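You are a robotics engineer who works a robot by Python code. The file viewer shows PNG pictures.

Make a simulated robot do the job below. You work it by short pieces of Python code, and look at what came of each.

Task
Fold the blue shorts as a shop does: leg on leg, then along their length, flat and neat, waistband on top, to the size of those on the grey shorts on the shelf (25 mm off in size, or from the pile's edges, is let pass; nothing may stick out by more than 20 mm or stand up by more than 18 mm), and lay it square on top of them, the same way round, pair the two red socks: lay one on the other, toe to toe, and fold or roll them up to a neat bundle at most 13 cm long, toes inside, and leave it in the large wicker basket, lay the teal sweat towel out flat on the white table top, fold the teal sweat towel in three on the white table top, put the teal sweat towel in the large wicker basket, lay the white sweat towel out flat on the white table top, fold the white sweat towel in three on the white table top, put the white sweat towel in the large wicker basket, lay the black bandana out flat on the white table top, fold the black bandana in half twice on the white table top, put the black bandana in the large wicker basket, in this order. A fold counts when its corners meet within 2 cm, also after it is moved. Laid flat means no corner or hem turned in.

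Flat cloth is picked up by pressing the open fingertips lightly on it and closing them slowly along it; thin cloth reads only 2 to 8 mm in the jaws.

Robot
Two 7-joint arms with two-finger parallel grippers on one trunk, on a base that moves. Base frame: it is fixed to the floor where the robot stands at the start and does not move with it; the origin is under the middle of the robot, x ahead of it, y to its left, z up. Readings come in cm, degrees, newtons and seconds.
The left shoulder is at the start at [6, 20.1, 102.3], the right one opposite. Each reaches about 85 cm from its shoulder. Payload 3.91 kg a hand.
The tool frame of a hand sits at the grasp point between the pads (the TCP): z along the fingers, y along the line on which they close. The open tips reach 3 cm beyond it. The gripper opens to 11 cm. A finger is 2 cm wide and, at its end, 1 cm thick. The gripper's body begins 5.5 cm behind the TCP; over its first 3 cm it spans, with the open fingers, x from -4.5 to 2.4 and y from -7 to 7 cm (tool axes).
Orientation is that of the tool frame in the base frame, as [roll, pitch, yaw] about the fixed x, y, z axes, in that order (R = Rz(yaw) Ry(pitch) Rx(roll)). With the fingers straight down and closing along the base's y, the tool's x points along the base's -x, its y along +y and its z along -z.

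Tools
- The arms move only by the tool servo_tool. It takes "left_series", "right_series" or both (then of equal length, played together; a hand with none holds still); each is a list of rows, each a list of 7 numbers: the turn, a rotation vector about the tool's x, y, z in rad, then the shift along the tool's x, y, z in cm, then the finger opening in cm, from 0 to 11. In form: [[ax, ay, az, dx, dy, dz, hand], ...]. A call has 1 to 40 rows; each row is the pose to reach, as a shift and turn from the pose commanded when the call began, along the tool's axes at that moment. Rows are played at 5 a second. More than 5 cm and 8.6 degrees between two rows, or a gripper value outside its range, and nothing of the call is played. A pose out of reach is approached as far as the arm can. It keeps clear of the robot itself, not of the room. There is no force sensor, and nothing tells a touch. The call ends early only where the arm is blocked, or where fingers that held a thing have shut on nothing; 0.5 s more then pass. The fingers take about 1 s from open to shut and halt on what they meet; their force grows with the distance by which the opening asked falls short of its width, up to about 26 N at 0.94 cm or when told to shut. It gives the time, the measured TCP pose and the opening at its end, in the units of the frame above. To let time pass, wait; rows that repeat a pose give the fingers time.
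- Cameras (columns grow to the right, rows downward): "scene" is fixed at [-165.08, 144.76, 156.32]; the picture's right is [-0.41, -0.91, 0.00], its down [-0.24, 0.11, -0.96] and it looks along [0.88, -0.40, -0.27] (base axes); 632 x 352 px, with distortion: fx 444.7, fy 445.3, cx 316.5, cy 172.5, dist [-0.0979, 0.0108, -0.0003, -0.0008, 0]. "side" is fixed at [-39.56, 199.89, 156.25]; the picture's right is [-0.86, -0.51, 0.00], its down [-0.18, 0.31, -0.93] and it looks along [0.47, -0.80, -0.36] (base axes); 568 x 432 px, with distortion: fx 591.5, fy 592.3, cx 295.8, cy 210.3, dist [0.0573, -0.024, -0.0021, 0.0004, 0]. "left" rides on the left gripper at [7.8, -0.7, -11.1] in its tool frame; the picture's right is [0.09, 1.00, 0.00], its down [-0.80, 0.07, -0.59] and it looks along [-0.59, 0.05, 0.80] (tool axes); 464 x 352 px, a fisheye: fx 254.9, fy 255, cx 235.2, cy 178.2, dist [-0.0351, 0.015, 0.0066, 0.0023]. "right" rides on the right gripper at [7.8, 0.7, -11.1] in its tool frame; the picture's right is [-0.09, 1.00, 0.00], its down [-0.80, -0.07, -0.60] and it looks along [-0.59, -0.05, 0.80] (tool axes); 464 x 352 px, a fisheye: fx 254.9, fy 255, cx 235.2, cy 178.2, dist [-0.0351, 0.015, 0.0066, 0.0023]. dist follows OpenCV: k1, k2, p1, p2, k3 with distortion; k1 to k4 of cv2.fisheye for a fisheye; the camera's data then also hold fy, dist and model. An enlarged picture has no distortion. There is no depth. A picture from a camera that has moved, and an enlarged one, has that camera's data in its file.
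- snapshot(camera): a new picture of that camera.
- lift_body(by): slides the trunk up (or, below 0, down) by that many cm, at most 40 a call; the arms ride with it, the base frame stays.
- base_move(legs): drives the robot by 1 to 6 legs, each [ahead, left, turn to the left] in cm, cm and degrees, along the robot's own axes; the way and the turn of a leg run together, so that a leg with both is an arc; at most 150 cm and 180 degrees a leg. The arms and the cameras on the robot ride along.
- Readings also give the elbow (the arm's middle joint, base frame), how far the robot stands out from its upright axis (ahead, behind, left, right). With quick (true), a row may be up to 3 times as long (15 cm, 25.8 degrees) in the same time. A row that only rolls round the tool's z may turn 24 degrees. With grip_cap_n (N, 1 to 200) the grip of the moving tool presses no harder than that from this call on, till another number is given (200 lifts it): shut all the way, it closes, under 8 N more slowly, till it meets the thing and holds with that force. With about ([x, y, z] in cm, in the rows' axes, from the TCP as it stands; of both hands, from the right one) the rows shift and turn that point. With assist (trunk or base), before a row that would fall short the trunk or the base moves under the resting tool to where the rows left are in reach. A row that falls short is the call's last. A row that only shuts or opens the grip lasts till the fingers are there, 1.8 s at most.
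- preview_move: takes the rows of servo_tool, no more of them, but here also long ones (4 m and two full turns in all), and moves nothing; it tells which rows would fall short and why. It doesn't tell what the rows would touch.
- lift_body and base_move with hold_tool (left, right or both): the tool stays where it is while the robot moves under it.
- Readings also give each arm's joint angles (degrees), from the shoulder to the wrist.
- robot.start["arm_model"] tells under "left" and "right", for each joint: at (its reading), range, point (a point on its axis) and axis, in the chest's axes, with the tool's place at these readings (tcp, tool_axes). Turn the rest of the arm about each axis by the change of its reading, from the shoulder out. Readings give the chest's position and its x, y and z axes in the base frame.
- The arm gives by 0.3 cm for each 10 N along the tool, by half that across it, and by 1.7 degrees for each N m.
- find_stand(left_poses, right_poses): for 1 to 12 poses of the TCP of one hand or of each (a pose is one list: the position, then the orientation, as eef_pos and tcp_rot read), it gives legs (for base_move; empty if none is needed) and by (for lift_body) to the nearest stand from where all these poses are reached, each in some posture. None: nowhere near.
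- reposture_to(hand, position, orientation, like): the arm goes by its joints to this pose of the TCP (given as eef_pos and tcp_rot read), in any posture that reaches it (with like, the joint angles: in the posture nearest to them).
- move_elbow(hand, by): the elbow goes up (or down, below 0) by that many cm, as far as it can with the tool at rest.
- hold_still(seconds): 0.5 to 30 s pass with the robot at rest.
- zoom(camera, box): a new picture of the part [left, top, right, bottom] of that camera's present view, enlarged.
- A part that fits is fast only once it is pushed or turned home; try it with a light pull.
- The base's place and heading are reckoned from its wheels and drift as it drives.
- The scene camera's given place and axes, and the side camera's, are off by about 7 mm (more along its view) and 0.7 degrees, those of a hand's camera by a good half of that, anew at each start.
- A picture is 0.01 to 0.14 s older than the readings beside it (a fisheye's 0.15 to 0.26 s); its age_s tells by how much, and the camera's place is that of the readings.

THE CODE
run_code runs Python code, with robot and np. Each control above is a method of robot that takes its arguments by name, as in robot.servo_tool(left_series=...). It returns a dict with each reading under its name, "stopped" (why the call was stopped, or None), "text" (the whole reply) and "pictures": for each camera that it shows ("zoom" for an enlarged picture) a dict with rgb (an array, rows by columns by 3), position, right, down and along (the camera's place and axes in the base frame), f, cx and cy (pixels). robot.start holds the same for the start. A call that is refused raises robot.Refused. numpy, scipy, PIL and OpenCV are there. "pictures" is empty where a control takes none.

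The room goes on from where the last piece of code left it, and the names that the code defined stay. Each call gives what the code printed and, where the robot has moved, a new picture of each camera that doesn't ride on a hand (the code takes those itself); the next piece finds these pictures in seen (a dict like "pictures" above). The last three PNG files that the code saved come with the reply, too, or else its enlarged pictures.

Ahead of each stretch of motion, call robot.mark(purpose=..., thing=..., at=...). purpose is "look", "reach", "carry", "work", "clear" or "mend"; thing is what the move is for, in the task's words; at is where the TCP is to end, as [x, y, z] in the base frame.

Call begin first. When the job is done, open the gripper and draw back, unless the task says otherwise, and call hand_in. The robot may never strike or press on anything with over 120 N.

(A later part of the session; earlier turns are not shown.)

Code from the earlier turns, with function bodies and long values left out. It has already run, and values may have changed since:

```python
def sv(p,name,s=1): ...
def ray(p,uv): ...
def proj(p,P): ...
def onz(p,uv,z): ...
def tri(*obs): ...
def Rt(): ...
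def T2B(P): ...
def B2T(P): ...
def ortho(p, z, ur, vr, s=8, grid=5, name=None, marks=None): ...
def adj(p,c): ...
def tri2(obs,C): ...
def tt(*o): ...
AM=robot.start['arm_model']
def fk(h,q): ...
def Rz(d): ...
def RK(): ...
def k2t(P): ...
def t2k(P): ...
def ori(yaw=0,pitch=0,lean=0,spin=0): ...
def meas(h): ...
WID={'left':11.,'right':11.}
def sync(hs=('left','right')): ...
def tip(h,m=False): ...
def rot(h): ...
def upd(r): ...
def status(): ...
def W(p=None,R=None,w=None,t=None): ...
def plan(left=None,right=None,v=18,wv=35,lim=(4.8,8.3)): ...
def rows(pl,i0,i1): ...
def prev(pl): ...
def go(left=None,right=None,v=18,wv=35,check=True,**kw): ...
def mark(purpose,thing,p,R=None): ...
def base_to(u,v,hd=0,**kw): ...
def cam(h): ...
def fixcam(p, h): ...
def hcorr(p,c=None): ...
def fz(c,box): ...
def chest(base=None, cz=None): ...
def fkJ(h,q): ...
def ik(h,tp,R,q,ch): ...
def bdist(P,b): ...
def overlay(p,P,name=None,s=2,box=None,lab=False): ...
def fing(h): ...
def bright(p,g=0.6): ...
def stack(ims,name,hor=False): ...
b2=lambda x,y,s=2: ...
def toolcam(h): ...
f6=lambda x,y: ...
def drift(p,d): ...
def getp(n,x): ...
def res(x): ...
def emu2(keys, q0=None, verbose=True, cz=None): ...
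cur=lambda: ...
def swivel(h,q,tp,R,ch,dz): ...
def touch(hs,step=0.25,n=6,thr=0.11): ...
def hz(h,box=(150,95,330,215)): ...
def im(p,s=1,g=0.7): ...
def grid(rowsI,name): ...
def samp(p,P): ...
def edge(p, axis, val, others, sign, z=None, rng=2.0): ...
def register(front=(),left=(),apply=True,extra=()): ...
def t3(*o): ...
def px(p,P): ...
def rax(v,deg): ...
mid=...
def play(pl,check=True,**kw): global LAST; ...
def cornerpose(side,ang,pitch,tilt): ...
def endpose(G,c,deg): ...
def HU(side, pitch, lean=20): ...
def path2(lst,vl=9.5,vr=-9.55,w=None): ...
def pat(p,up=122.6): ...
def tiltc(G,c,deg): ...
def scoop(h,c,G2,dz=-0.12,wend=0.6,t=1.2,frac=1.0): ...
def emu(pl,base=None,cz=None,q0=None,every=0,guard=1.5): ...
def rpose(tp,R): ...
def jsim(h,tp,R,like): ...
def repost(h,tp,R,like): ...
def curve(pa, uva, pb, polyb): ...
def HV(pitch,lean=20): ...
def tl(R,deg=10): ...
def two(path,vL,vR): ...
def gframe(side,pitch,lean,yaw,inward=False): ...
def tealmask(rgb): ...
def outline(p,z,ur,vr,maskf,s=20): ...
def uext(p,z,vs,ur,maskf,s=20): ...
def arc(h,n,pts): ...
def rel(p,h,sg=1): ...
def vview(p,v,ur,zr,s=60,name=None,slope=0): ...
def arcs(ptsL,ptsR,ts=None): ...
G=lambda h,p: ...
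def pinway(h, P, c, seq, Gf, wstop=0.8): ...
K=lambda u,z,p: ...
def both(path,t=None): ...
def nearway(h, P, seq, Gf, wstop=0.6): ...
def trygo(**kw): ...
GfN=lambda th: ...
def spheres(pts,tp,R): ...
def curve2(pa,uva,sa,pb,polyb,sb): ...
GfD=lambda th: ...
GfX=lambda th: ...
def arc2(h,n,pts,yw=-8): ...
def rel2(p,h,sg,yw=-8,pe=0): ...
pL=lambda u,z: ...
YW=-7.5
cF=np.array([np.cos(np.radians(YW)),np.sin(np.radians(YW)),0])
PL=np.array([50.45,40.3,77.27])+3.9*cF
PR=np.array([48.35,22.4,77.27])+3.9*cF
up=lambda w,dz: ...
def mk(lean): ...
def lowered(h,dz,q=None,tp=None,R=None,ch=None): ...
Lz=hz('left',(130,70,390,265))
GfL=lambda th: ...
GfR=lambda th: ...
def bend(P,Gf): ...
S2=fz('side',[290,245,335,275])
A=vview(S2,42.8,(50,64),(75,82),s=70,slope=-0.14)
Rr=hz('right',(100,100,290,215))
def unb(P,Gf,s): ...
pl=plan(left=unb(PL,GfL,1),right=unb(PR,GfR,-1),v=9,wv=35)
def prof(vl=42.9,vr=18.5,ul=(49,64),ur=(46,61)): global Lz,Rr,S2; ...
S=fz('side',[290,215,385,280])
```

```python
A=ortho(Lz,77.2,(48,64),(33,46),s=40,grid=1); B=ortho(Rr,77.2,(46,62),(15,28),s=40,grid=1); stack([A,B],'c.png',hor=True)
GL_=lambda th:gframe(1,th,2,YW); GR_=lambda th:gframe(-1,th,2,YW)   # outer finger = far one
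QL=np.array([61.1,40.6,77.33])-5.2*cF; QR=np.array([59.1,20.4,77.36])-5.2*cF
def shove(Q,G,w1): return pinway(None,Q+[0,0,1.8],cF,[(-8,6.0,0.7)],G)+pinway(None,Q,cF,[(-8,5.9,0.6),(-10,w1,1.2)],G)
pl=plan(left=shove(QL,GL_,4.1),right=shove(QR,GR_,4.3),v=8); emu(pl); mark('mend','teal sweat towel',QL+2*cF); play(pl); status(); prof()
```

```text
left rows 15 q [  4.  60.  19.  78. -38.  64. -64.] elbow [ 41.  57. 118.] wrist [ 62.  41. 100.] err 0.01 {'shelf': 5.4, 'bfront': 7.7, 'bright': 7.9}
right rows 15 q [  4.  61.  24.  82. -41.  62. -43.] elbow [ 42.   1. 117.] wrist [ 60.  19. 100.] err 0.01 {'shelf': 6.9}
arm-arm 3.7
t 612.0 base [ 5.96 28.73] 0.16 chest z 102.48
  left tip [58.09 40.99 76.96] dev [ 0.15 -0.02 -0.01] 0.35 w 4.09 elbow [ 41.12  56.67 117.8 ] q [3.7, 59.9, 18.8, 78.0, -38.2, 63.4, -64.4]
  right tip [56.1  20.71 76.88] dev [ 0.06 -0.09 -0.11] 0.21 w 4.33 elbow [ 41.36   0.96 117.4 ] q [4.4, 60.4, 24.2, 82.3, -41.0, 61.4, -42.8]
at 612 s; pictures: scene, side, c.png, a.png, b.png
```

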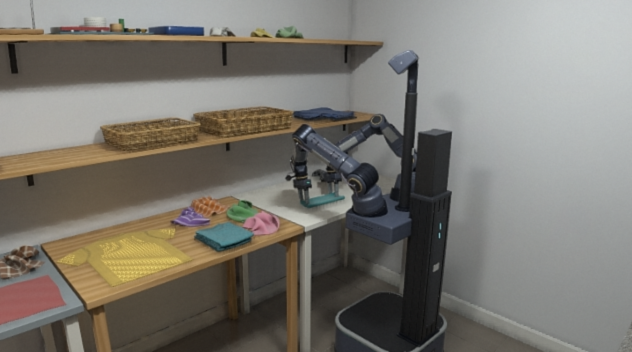

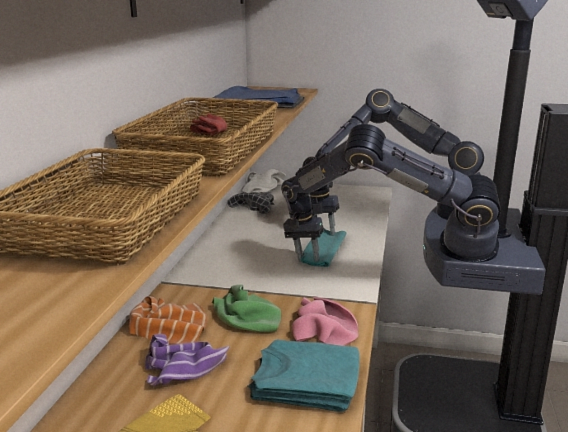

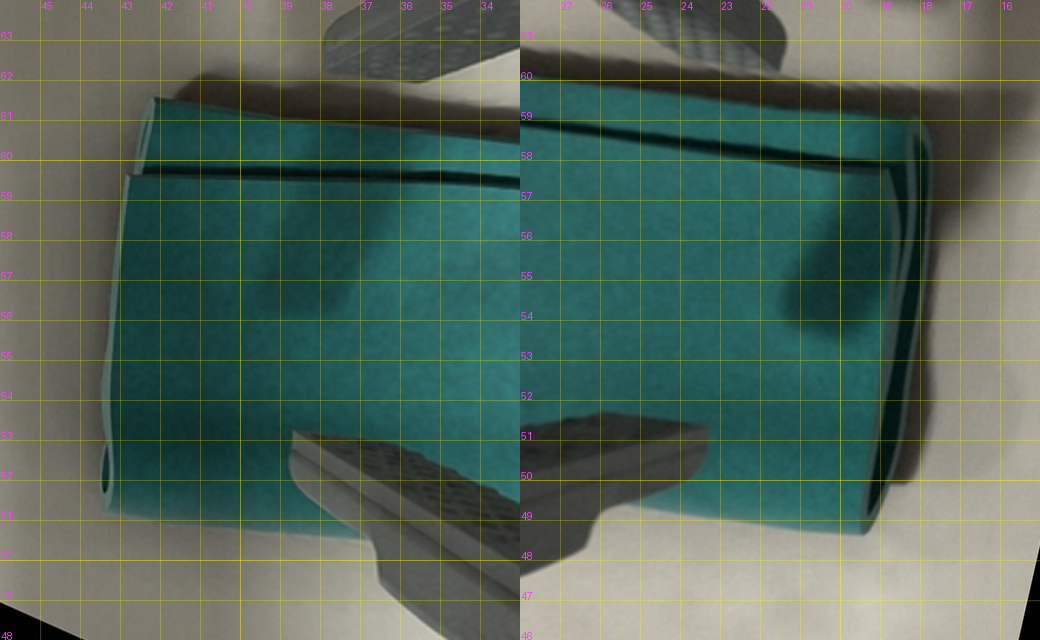

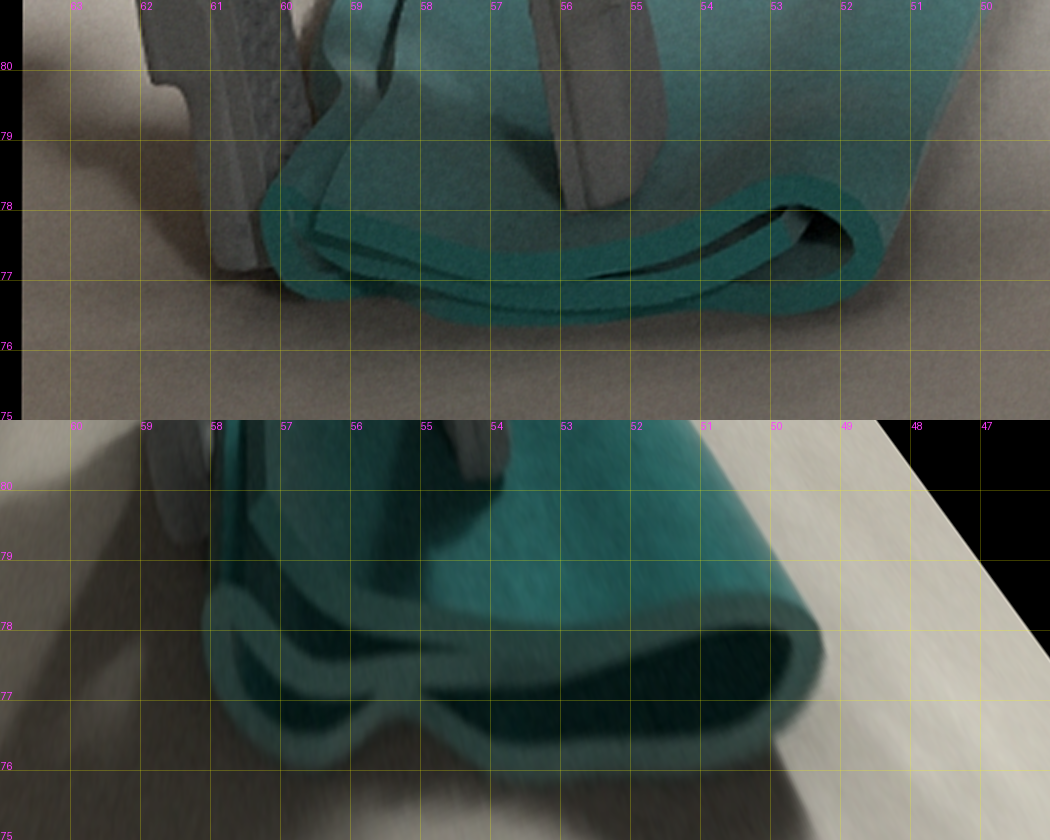

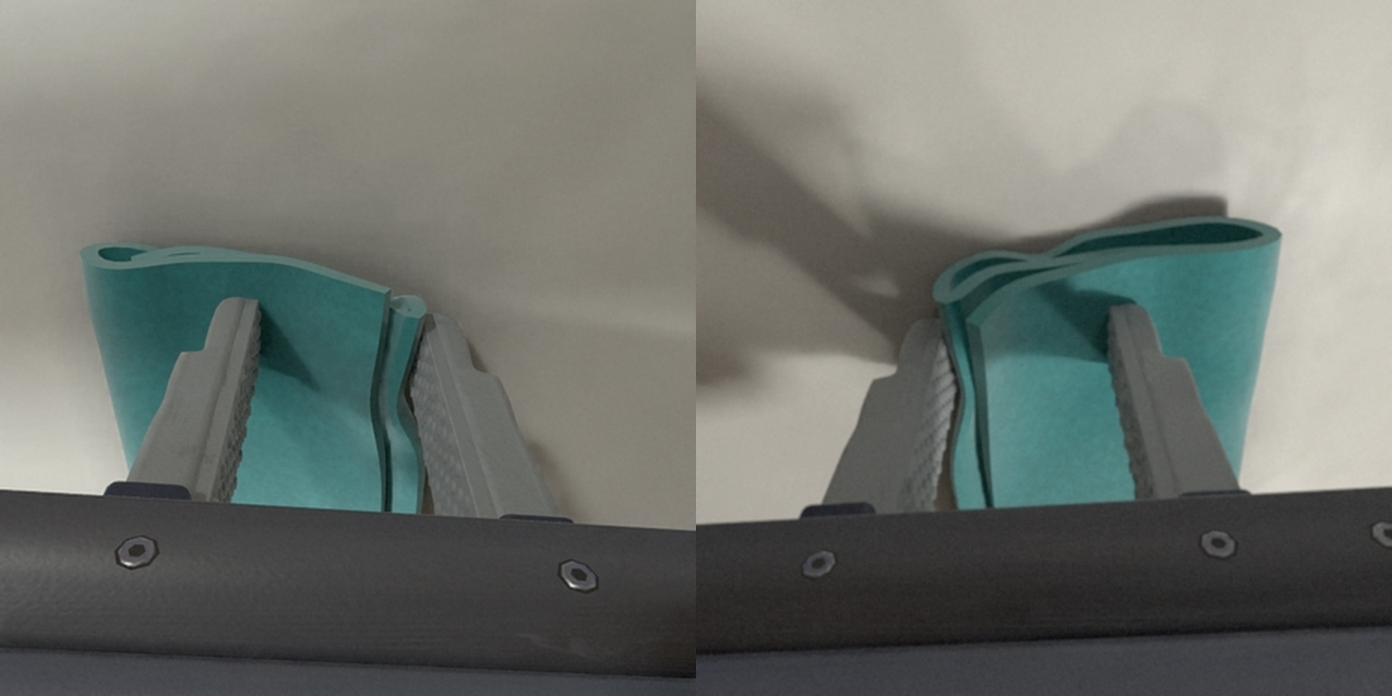

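```python
def ease(Q,G,w0,dz,dw,n=4,t=0.5):
    F=Q+w0*(np.cos(np.radians(10))*cF+[0,0,-np.sin(np.radians(10))]); o=[]
    for f in np.linspace(0,1,n+1)[1:]:
        P=Q+[0,0,dz*f]; d=F-dw*f*cF-P; w=np.linalg.norm(d); o+=pinway(None,P,cF,[(np.degrees(np.arcsin(d[2]/w)),w,t)],G)
    return o
pl=plan(left=ease(QL,GL_,4.1,0.36,0.45),right=ease(QR,GR_,4.3,0.4,0.4),v=8); play(pl); status(); prof()
```

```text
t 615.5 base [ 5.96 28.73] 0.16 chest z 102.48
  left tip [57.87 41.01 77.08] dev [ 0.15 -0.03 -0.08] 0.1 w 3.53 elbow [ 42.18  55.82 116.  ] q [3.1, 63.7, 19.0, 70.6, -35.3, 72.8, -67.2]
  right tip [55.91 20.75 77.08] dev [ 0.06 -0.08 -0.1 ] 0.28 w 4.06 elbow [ 42.2    1.17 115.8 ] q [4.9, 63.4, 25.3, 76.3, -37.2, 68.9, -46.6]
at 616 s; pictures: scene, side, a.png, b.png
```

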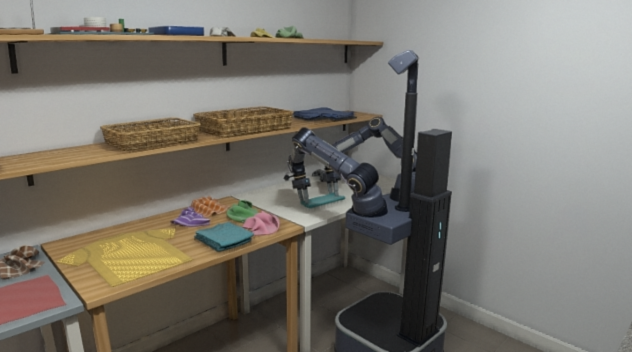

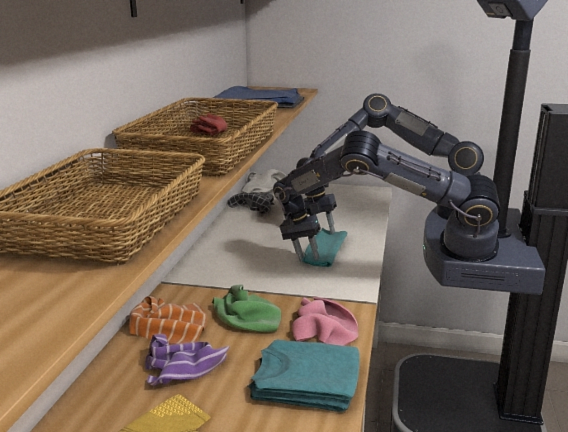

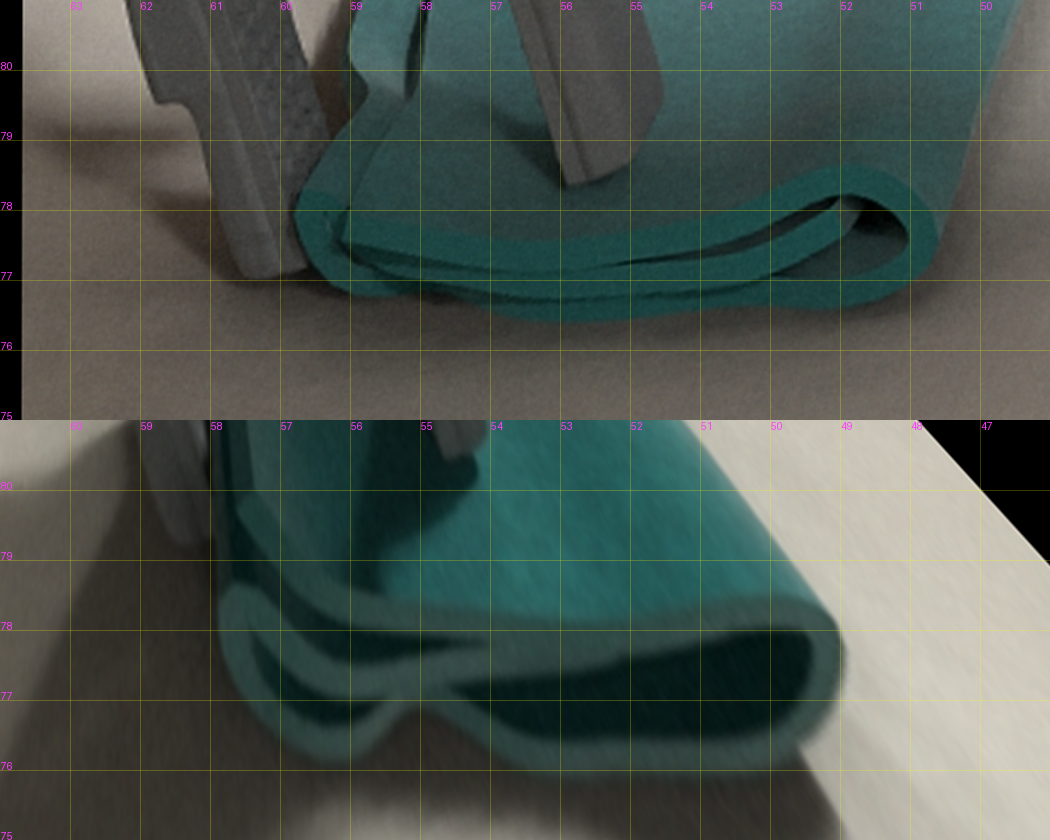

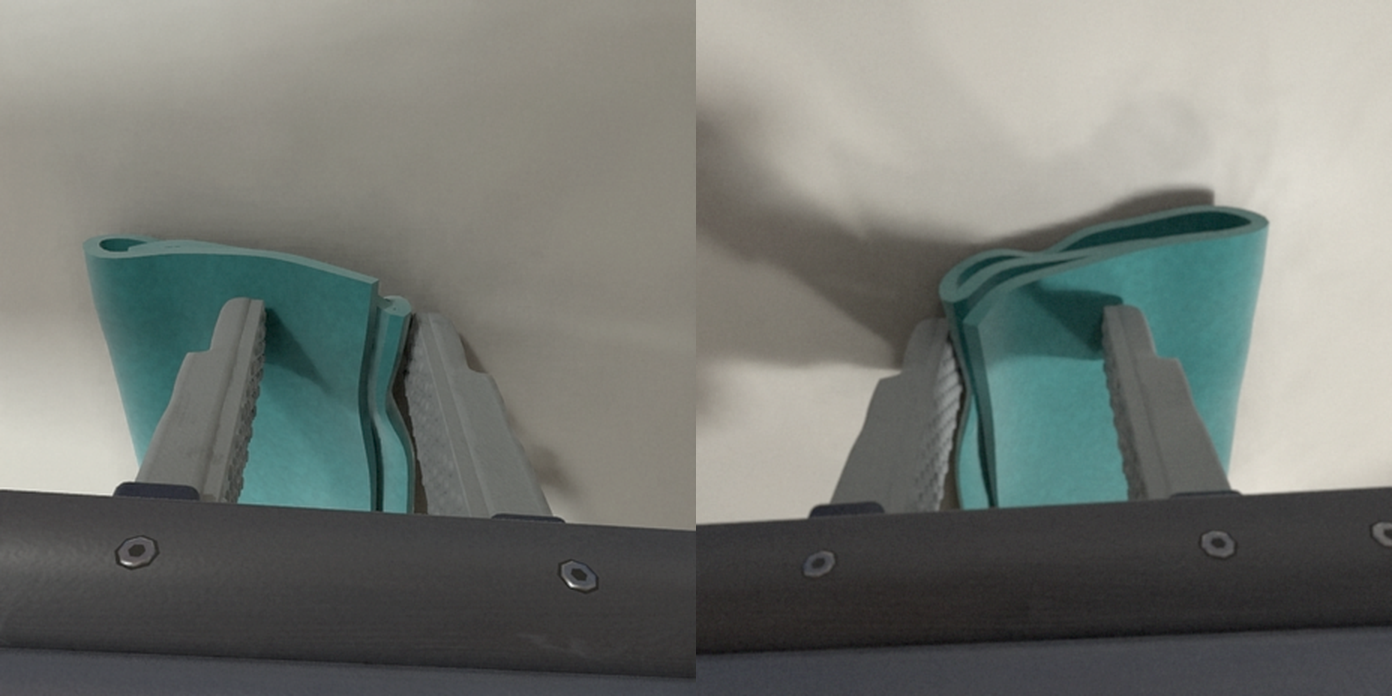

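```python
def iron(h,N,w0,w1):
    G=GL_ if h=='left' else GR_; p=tip(h)
    o=[W(p+0.5*cF+[0,0,0.5],None,WID[h]+1.2,0.5),W(p+[0,0,3.3]-0.5*cF,G(-6),w0,0.6)]
    o+=pinway(None,N+[0,0,2.6],cF,[(0,w0,0.6)],G)+pinway(None,N,cF,[(0,w0,0.6),(-0.5,w1-0.4,1.0),(-2.2,w1,0.4),(-2.2,w1,1.0)],G)+pinway(None,N+[0,0,3.2],cF,[(0,w1,0.7)],G)
    return o
pl=plan(left=iron('left',np.array([52.4,42.1,77.4]),4.9,7.0),right=iron('right',np.array([50.7,20.2,77.42]),4.6,6.6),v=8); emu(pl)
mark('mend','teal sweat towel',[55.9,41.6,77.3]); play(pl); status(); prof()
A=ortho(Lz,77.2,(48,64),(33,46),s=40,grid=1); B=ortho(Rr,77.2,(46,62),(15,28),s=40,grid=1); stack([A,B],'c.png',hor=True)
```

```text
left rows 29 q [  4.  48.  19.  94. -42.  51. -58.] elbow [ 37.  58. 123.] wrist [ 56.  42. 104.] err 0.02 {'shelf': 5.8, 'table': 7.5}
right rows 29 q [  2.  49.  23.  97. -47.  51. -34.] elbow [ 38.   0. 123.] wrist [ 54.  19. 104.] err 0.02 {'shelf': 7.1, 'table': 7.6}
arm-arm 5.6
t 621.8 base [ 5.96 28.73] 0.16 chest z 102.48
  left tip [55.98 41.66 80.59] dev [ 0.11  0.02 -0.01] 0.23 w 6.86 elbow [ 36.96  58.4  123.3 ] q [3.7, 47.8, 18.1, 94.0, -41.4, 51.0, -58.7]
  right tip [53.95 19.71 80.52] dev [-0.02 -0.06 -0.1 ] 0.21 w 6.53 elbow [ 37.38   0.37 123.3 ] q [1.9, 48.5, 21.7, 97.8, -46.2, 50.5, -34.4]
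at 622 s; pictures: scene, side, a.png, b.png, c.png
```

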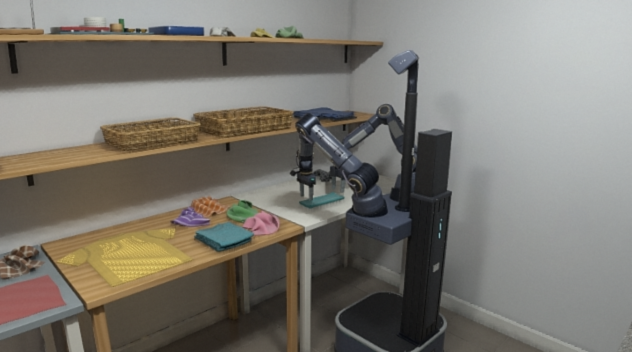

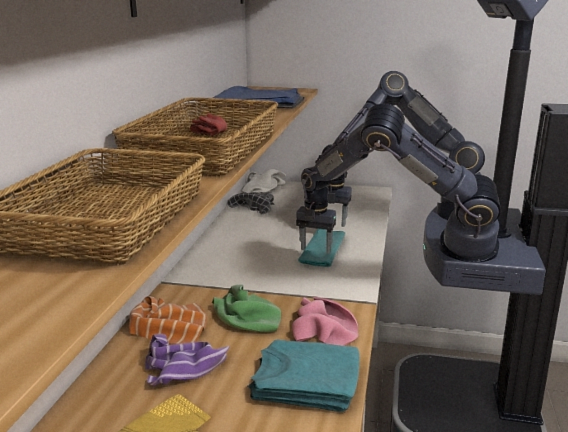

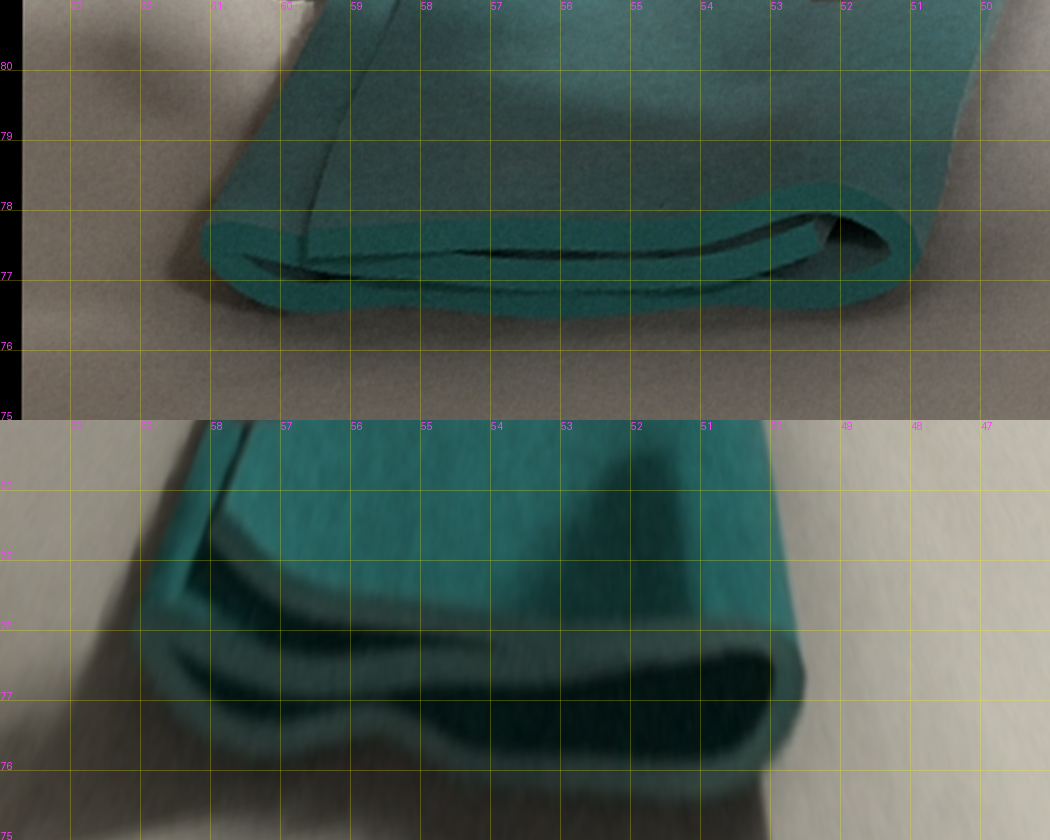

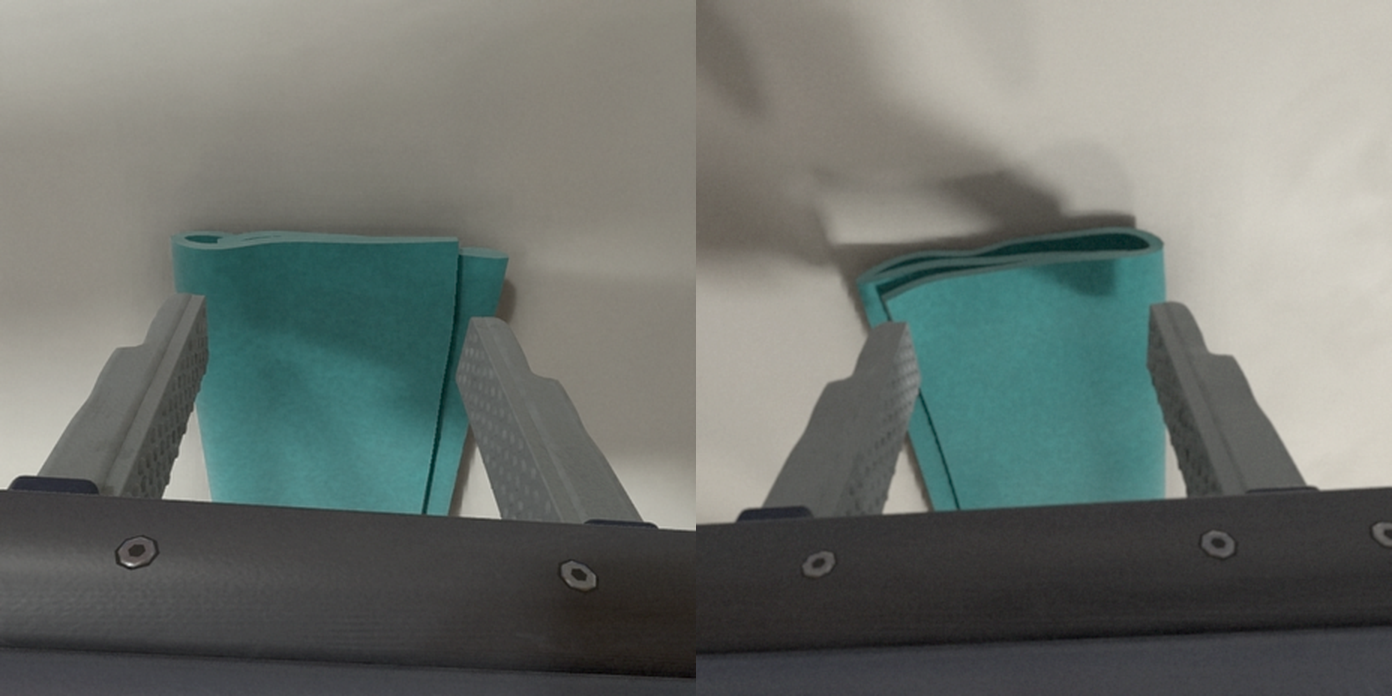

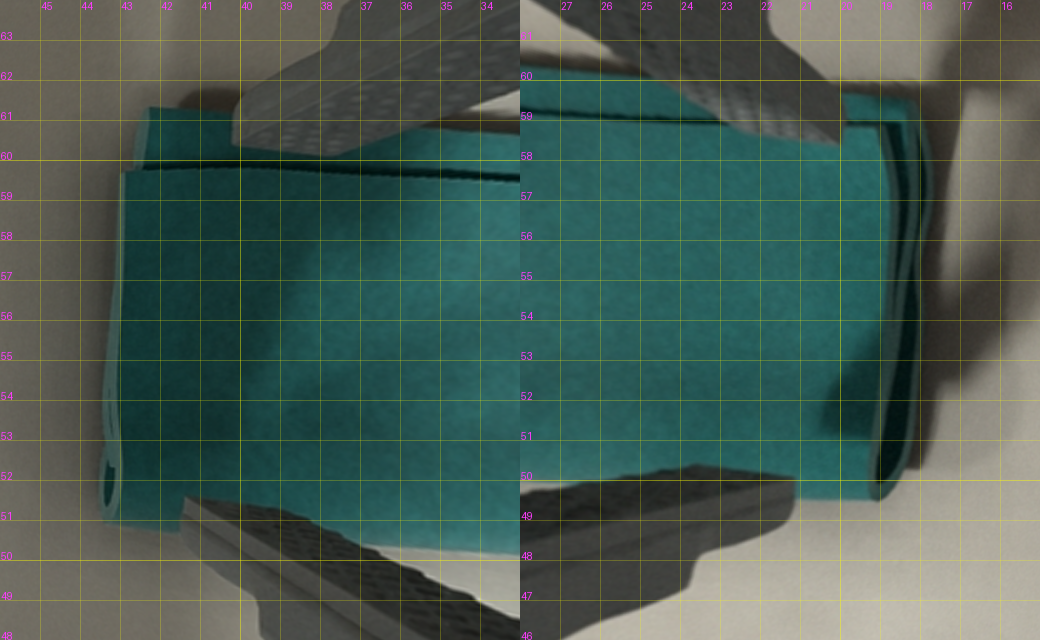

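```python
YS=-5.0; vF=np.array([np.sin(np.radians(5)),np.cos(np.radians(5)),0])
GS=lambda s,th,p=10,yw=None:ori(YS if yw is None else yw,p,-s*th,180)
EL=np.array([55.95,43.1,0]); ER=np.array([54.4,18.35,0]); D=3.4
SL=EL-D*vF+[0,0,77.25]; SR=ER+D*vF+[0,0,77.25]
seqS=[(-13.5,4.1,0.7),(-14,3.2,0.5),(-2,2.8,0.6),(-2,2.2,0.4),(-14,1.5,0.5),(-20,0.7,0.5),(-20,0,0.5)]
wl=pinway('left',SL,vF,seqS,lambda th:GS(1,th)); wr=pinway('right',SR,-vF,seqS,lambda th:GS(-1,th))
print(wl[0]['p'],wr[0]['p'],wl[-1]['p'],wr[-1]['p']); print(wl[0]['R'].round(2)); print(AM['left']['range'])
def appr(h,w): return [W((tip(h)+w['p']+[0,0,3])/2+[0,0,1],mid(rot(h),w['R'],.5),5.2),W(w['p']+[0,0,2.6],w['R'],w['w'])]
pl=plan(left=appr('left',wl[0])+wl,right=appr('right',wr[0])+wr,v=8,wv=45); q1=emu(pl,guard=None)
print(robot.preview_move(**rows(pl,0,min(40,len(pl['left'][0]))))['text'])
B=fz('side',[130,70,290,190]); im(B,2).save('a.png'); ortho(B,119,(64,98),(36,86),s=18,grid=5,name='b.png')
```

```text
[55.83 41.7  76.77] [54.52 19.75 76.77] [55.69 40.09 77.11] [54.66 21.36 77.11]
[[ 0.98 -0.08  0.15]
 [-0.05 -0.97 -0.24]
 [ 0.17  0.23 -0.96]]
[[-129.0, 129.0], [-84.0, 118.0], [-147.0, 147.0], [2.0, 152.0], [-164.0, 164.0], [-115.0, 115.0], [-172.0, 172.0]]
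left rows 34 q [  29.   54.   38.  103.  -57.   34. -141.] elbow [ 36.  68. 117.] wrist [52. 48. 99.] err 0.05 {'table': 6.7}
right rows 34 q [  22.   54.   35.  108.  -71.   30. -112.] elbow [ 38.  -8. 118.] wrist [50. 14. 99.] err 0.05 {'table': 6.7}
arm-arm 6.2
every row is in reach
at 622 s; pictures: scene, side, a.png, b.png
```

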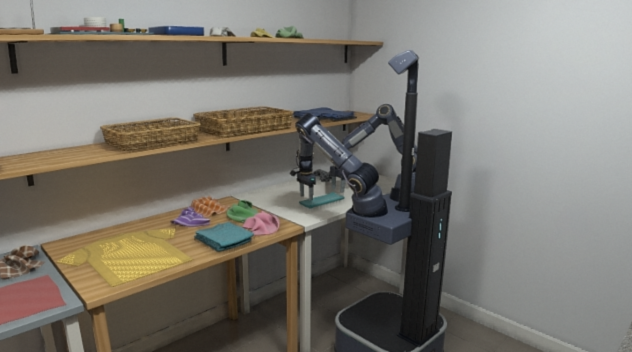

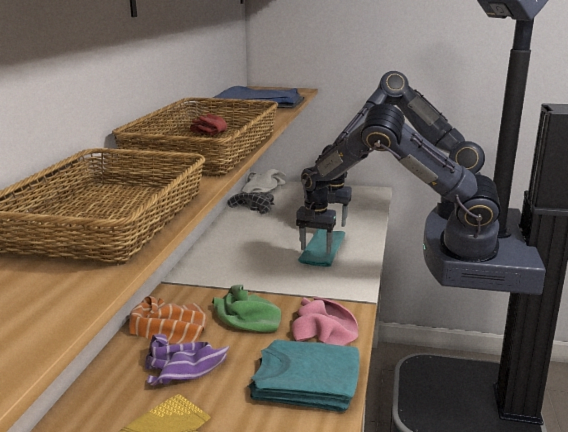

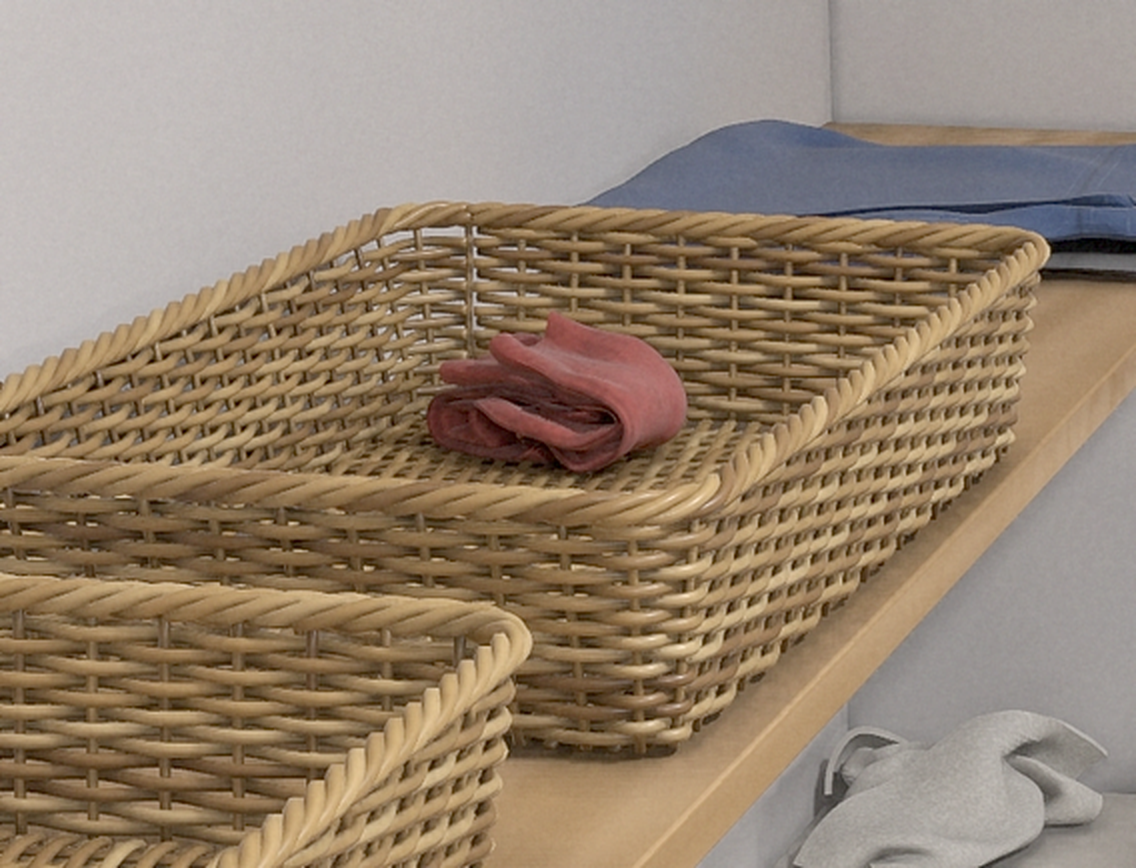

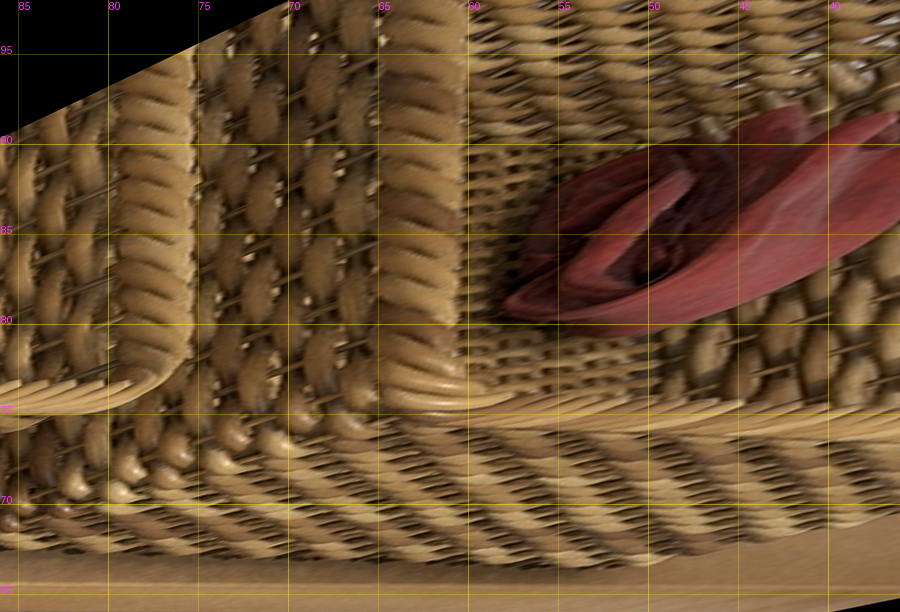

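```python
sp=18.75
def KS(base,u,vc,z,p,thl,thr): return (base,{'left':([u,vc+sp/2,z],GS(1,thl,p,0)),'right':([u,vc-sp/2,z],GS(-1,thr,p,0))})
b0=[5.96,28.73,0]; b1=[8.2,62,0]
k0=(b0,{'left':(wl[-1]['p'],wl[-1]['R']),'right':(wr[-1]['p'],wr[-1]['R'])})
q2=emu2([k0,KS(b0,53,30.7,90,12,-20,-20),KS(b0,51,31,105,15,-20,-20),KS(b0,51,31,119,22,-20,-20)],q1)
print('--')
q3=emu2([KS(b0,51,31,130.9,22,-20,-20),KS(b1,53.2,64.3,130.9,22,-20,-20),KS(b1,66,64,130.9,28,-12,-20),KS(b1,76.5,64,129.5,32,-3,-18),KS(b1,79,64,124,27,4,-16),KS(b1,78.8,64,118.3,21,6,-15)],q2,cz=114.4)
```

```text
  [5.96, 28.73, 0] aa 11.5 err 0.0 {} [ 28.  68. 125.] [ 31. -10. 124.] [  32.   35.   50.  110.  -45.   42. -137.] [  27.   40.   53.  109.  -53.   44. -126.]
  [5.96, 28.73, 0] aa 11.4 err 0.0 {} [ 20.  66. 131.] [ 24.  -9. 129.] [  40.   18.   67.  102.  -26.   59. -145.] [  31.   24.   69.  102.  -36.   60. -131.]
  [5.96, 28.73, 0] aa 11.0 err 0.0 {} [ 16.  63. 133.] [ 20.  -7. 131.] [  39.    9.   72.   85.  -21.   73. -146.] [  27.   17.   73.   84.  -32.   76. -132.]
--
  [8.2, 62, 0] aa 11.0 err 0.0 {} [ 18.  97. 145.] [ 23.  27. 143.] [  39.    9.   72.   85.  -21.   73. -146.] [  27.   17.   73.   84.  -32.   76. -132.]
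  [8.2, 62, 0] aa 9.2 err 0.0 {} [ 31.  95. 140.] [ 32.  29. 140.] [  11.   31.   59.   64.  -50.   81. -142.] [  11.   34.   62.   65.  -49.   76. -135.]
  [8.2, 62, 0] aa 7.2 err 0.0 {'upper': 4.1, 'bfront': 7.8} [ 39.  88. 137.] [ 39.  34. 136.] [  -5.   47.   49.   38.  -65.   84. -153.] [  -1.   48.   56.   41.  -59.   78. -146.]
  [8.2, 62, 0] aa 5.9 err 0.0 {'upper': 4.5, 'bfront': 4.1, 'bright': 6.0, 'bleft': 5.8} [ 42.  84. 134.] [ 42.  37. 133.] [ -10.   56.   45.   29.  -70.   88. -159.] [  -3.   56.   54.   33.  -60.   80. -151.]
  [8.2, 62, 0] aa 5.5 err 0.0 {'shelf': 7.9, 'bfront': 1.7, 'bright': 3.8, 'bleft': 2.1} [ 43.  84. 132.] [ 43.  36. 131.] [  -8.   60.   44.   30.  -69.   89. -158.] [  -1.   60.   53.   35.  -59.   81. -152.]
at 622 s; pictures: none, as the robot has not moved
```

```python
pl=plan(left=appr('left',wl[0]),right=appr('right',wr[0]),v=8,wv=45); emu(pl); mark('reach','teal sweat towel',wl[0]['p'],wl[0]['R']); play(pl); status()
Lz=hz('left',(110,60,370,255)); Rr=hz('right',(110,60,370,255)); stack([im(Lz,1.5),im(Rr,1.5)],'b.png',hor=True)
A=ortho(Lz,77.0,(48,64),(35,48),s=40,grid=1); B=ortho(Rr,77.0,(46,62),(13,26),s=40,grid=1); stack([A,B],'c.png',hor=True)
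```

```text
left rows 14 q [  25.   49.   37.  104.  -58.   39. -138.] elbow [ 35.  67. 120.] wrist [ 52.  47. 102.] err 0.05 {}
right rows 14 q [  19.   50.   36.  108.  -68.   38. -113.] elbow [ 37.  -7. 120.] wrist [ 50.  15. 102.] err 0.05 {}
arm-arm 7.4
t 625.2 base [ 5.96 28.73] 0.16 chest z 102.51
  left tip [55.97 41.72 79.33] dev [ 0.14  0.02 -0.04] 0.02 w 4.26 elbow [ 35.15  66.94 119.4 ] q [25.4, 49.5, 37.6, 103.7, -59.0, 39.6, -137.6]
  right tip [54.58 19.69 79.29] dev [ 0.06 -0.07 -0.08] 0.19 w 4.03 elbow [ 36.35  -6.64 120.3 ] q [19.2, 49.4, 35.9, 108.0, -67.9, 37.6, -113.2]
at 625 s; pictures: scene, side, b.png, c.png
```

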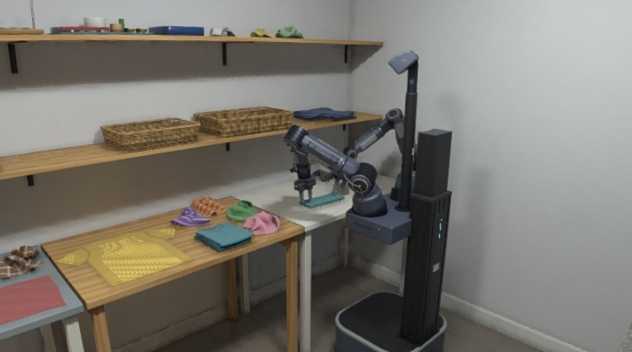

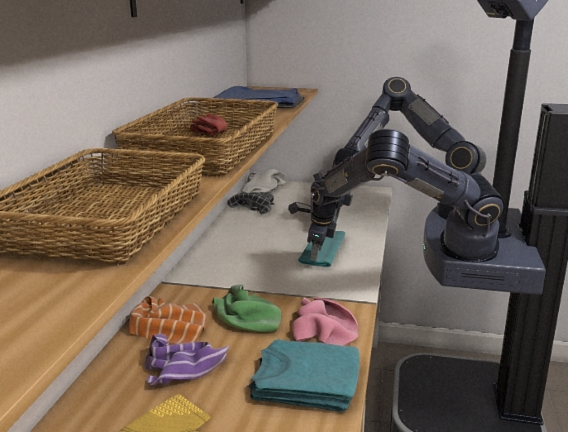

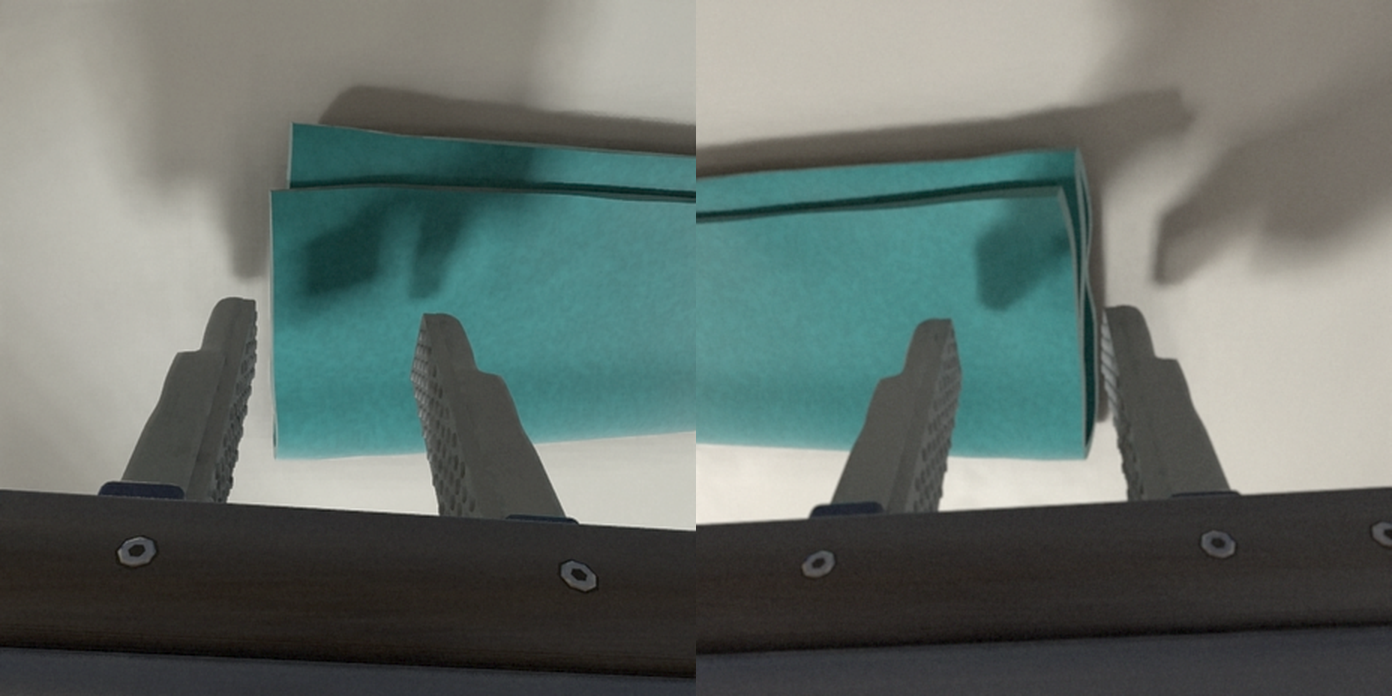

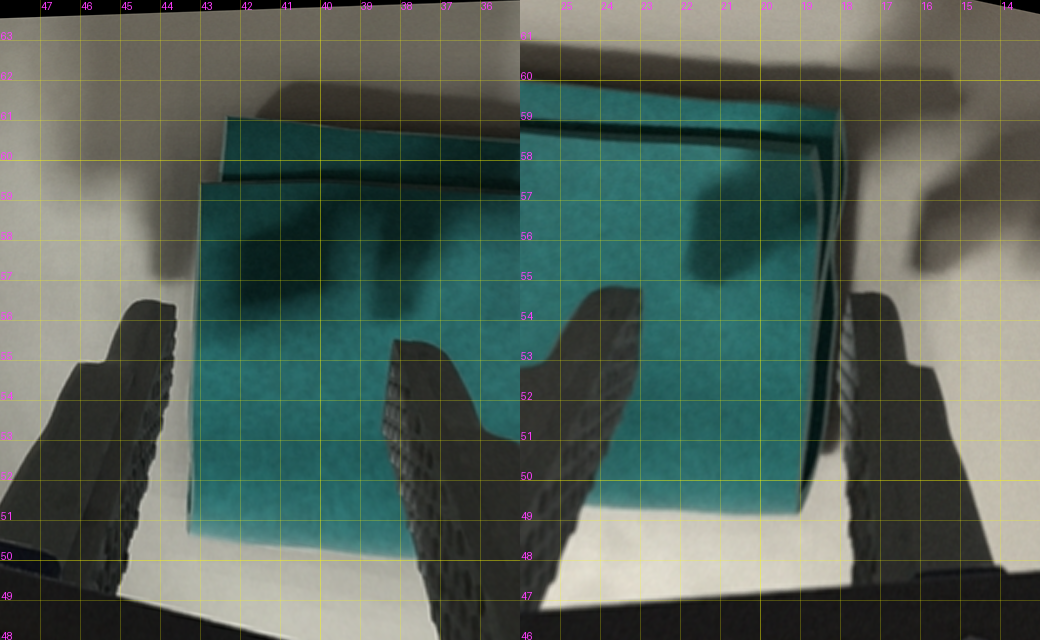

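```python
sA=[(-12.2,4.3,0.7),(-16,3.2,0.6),(-14,2.9,0.3),(-1,2.6,0.6),(-1,2.2,0.4)]
go(left=pinway('left',SL,vF,sA,lambda th:GS(1,th)),right=pinway('right',SR,-vF,sA,lambda th:GS(-1,th)),v=8); status()
Lz=hz('left',(130,80,330,230)); Rr=hz('right',(140,80,340,230)); stack([im(Lz,1.5),im(Rr,1.5)],'b.png',hor=True)
S=fz('side',[290,225,360,277]); im(S,2).save('a.png'); C=fz('scene',[295,180,355,214]); im(C,2).save('c.png')
```

```text
t 629.7 base [ 5.96 28.73] 0.16 chest z 102.5
  left tip [55.88 40.8  77.22] dev [ 0.13 -0.01 -0.01] 0.27 w 2.18 elbow [ 37.92  61.14 120.5 ] q [11.2, 51.5, 27.4, 103.1, -68.9, 43.2, -123.2]
  right tip [54.65 20.55 77.19] dev [ 0.05 -0.1  -0.05] 0.14 w 2.18 elbow [ 39.23  -1.21 119.9 ] q [7.4, 54.1, 29.7, 104.0, -73.5, 47.2, -104.0]
at 630 s; pictures: scene, side, b.png, a.png, c.png
```

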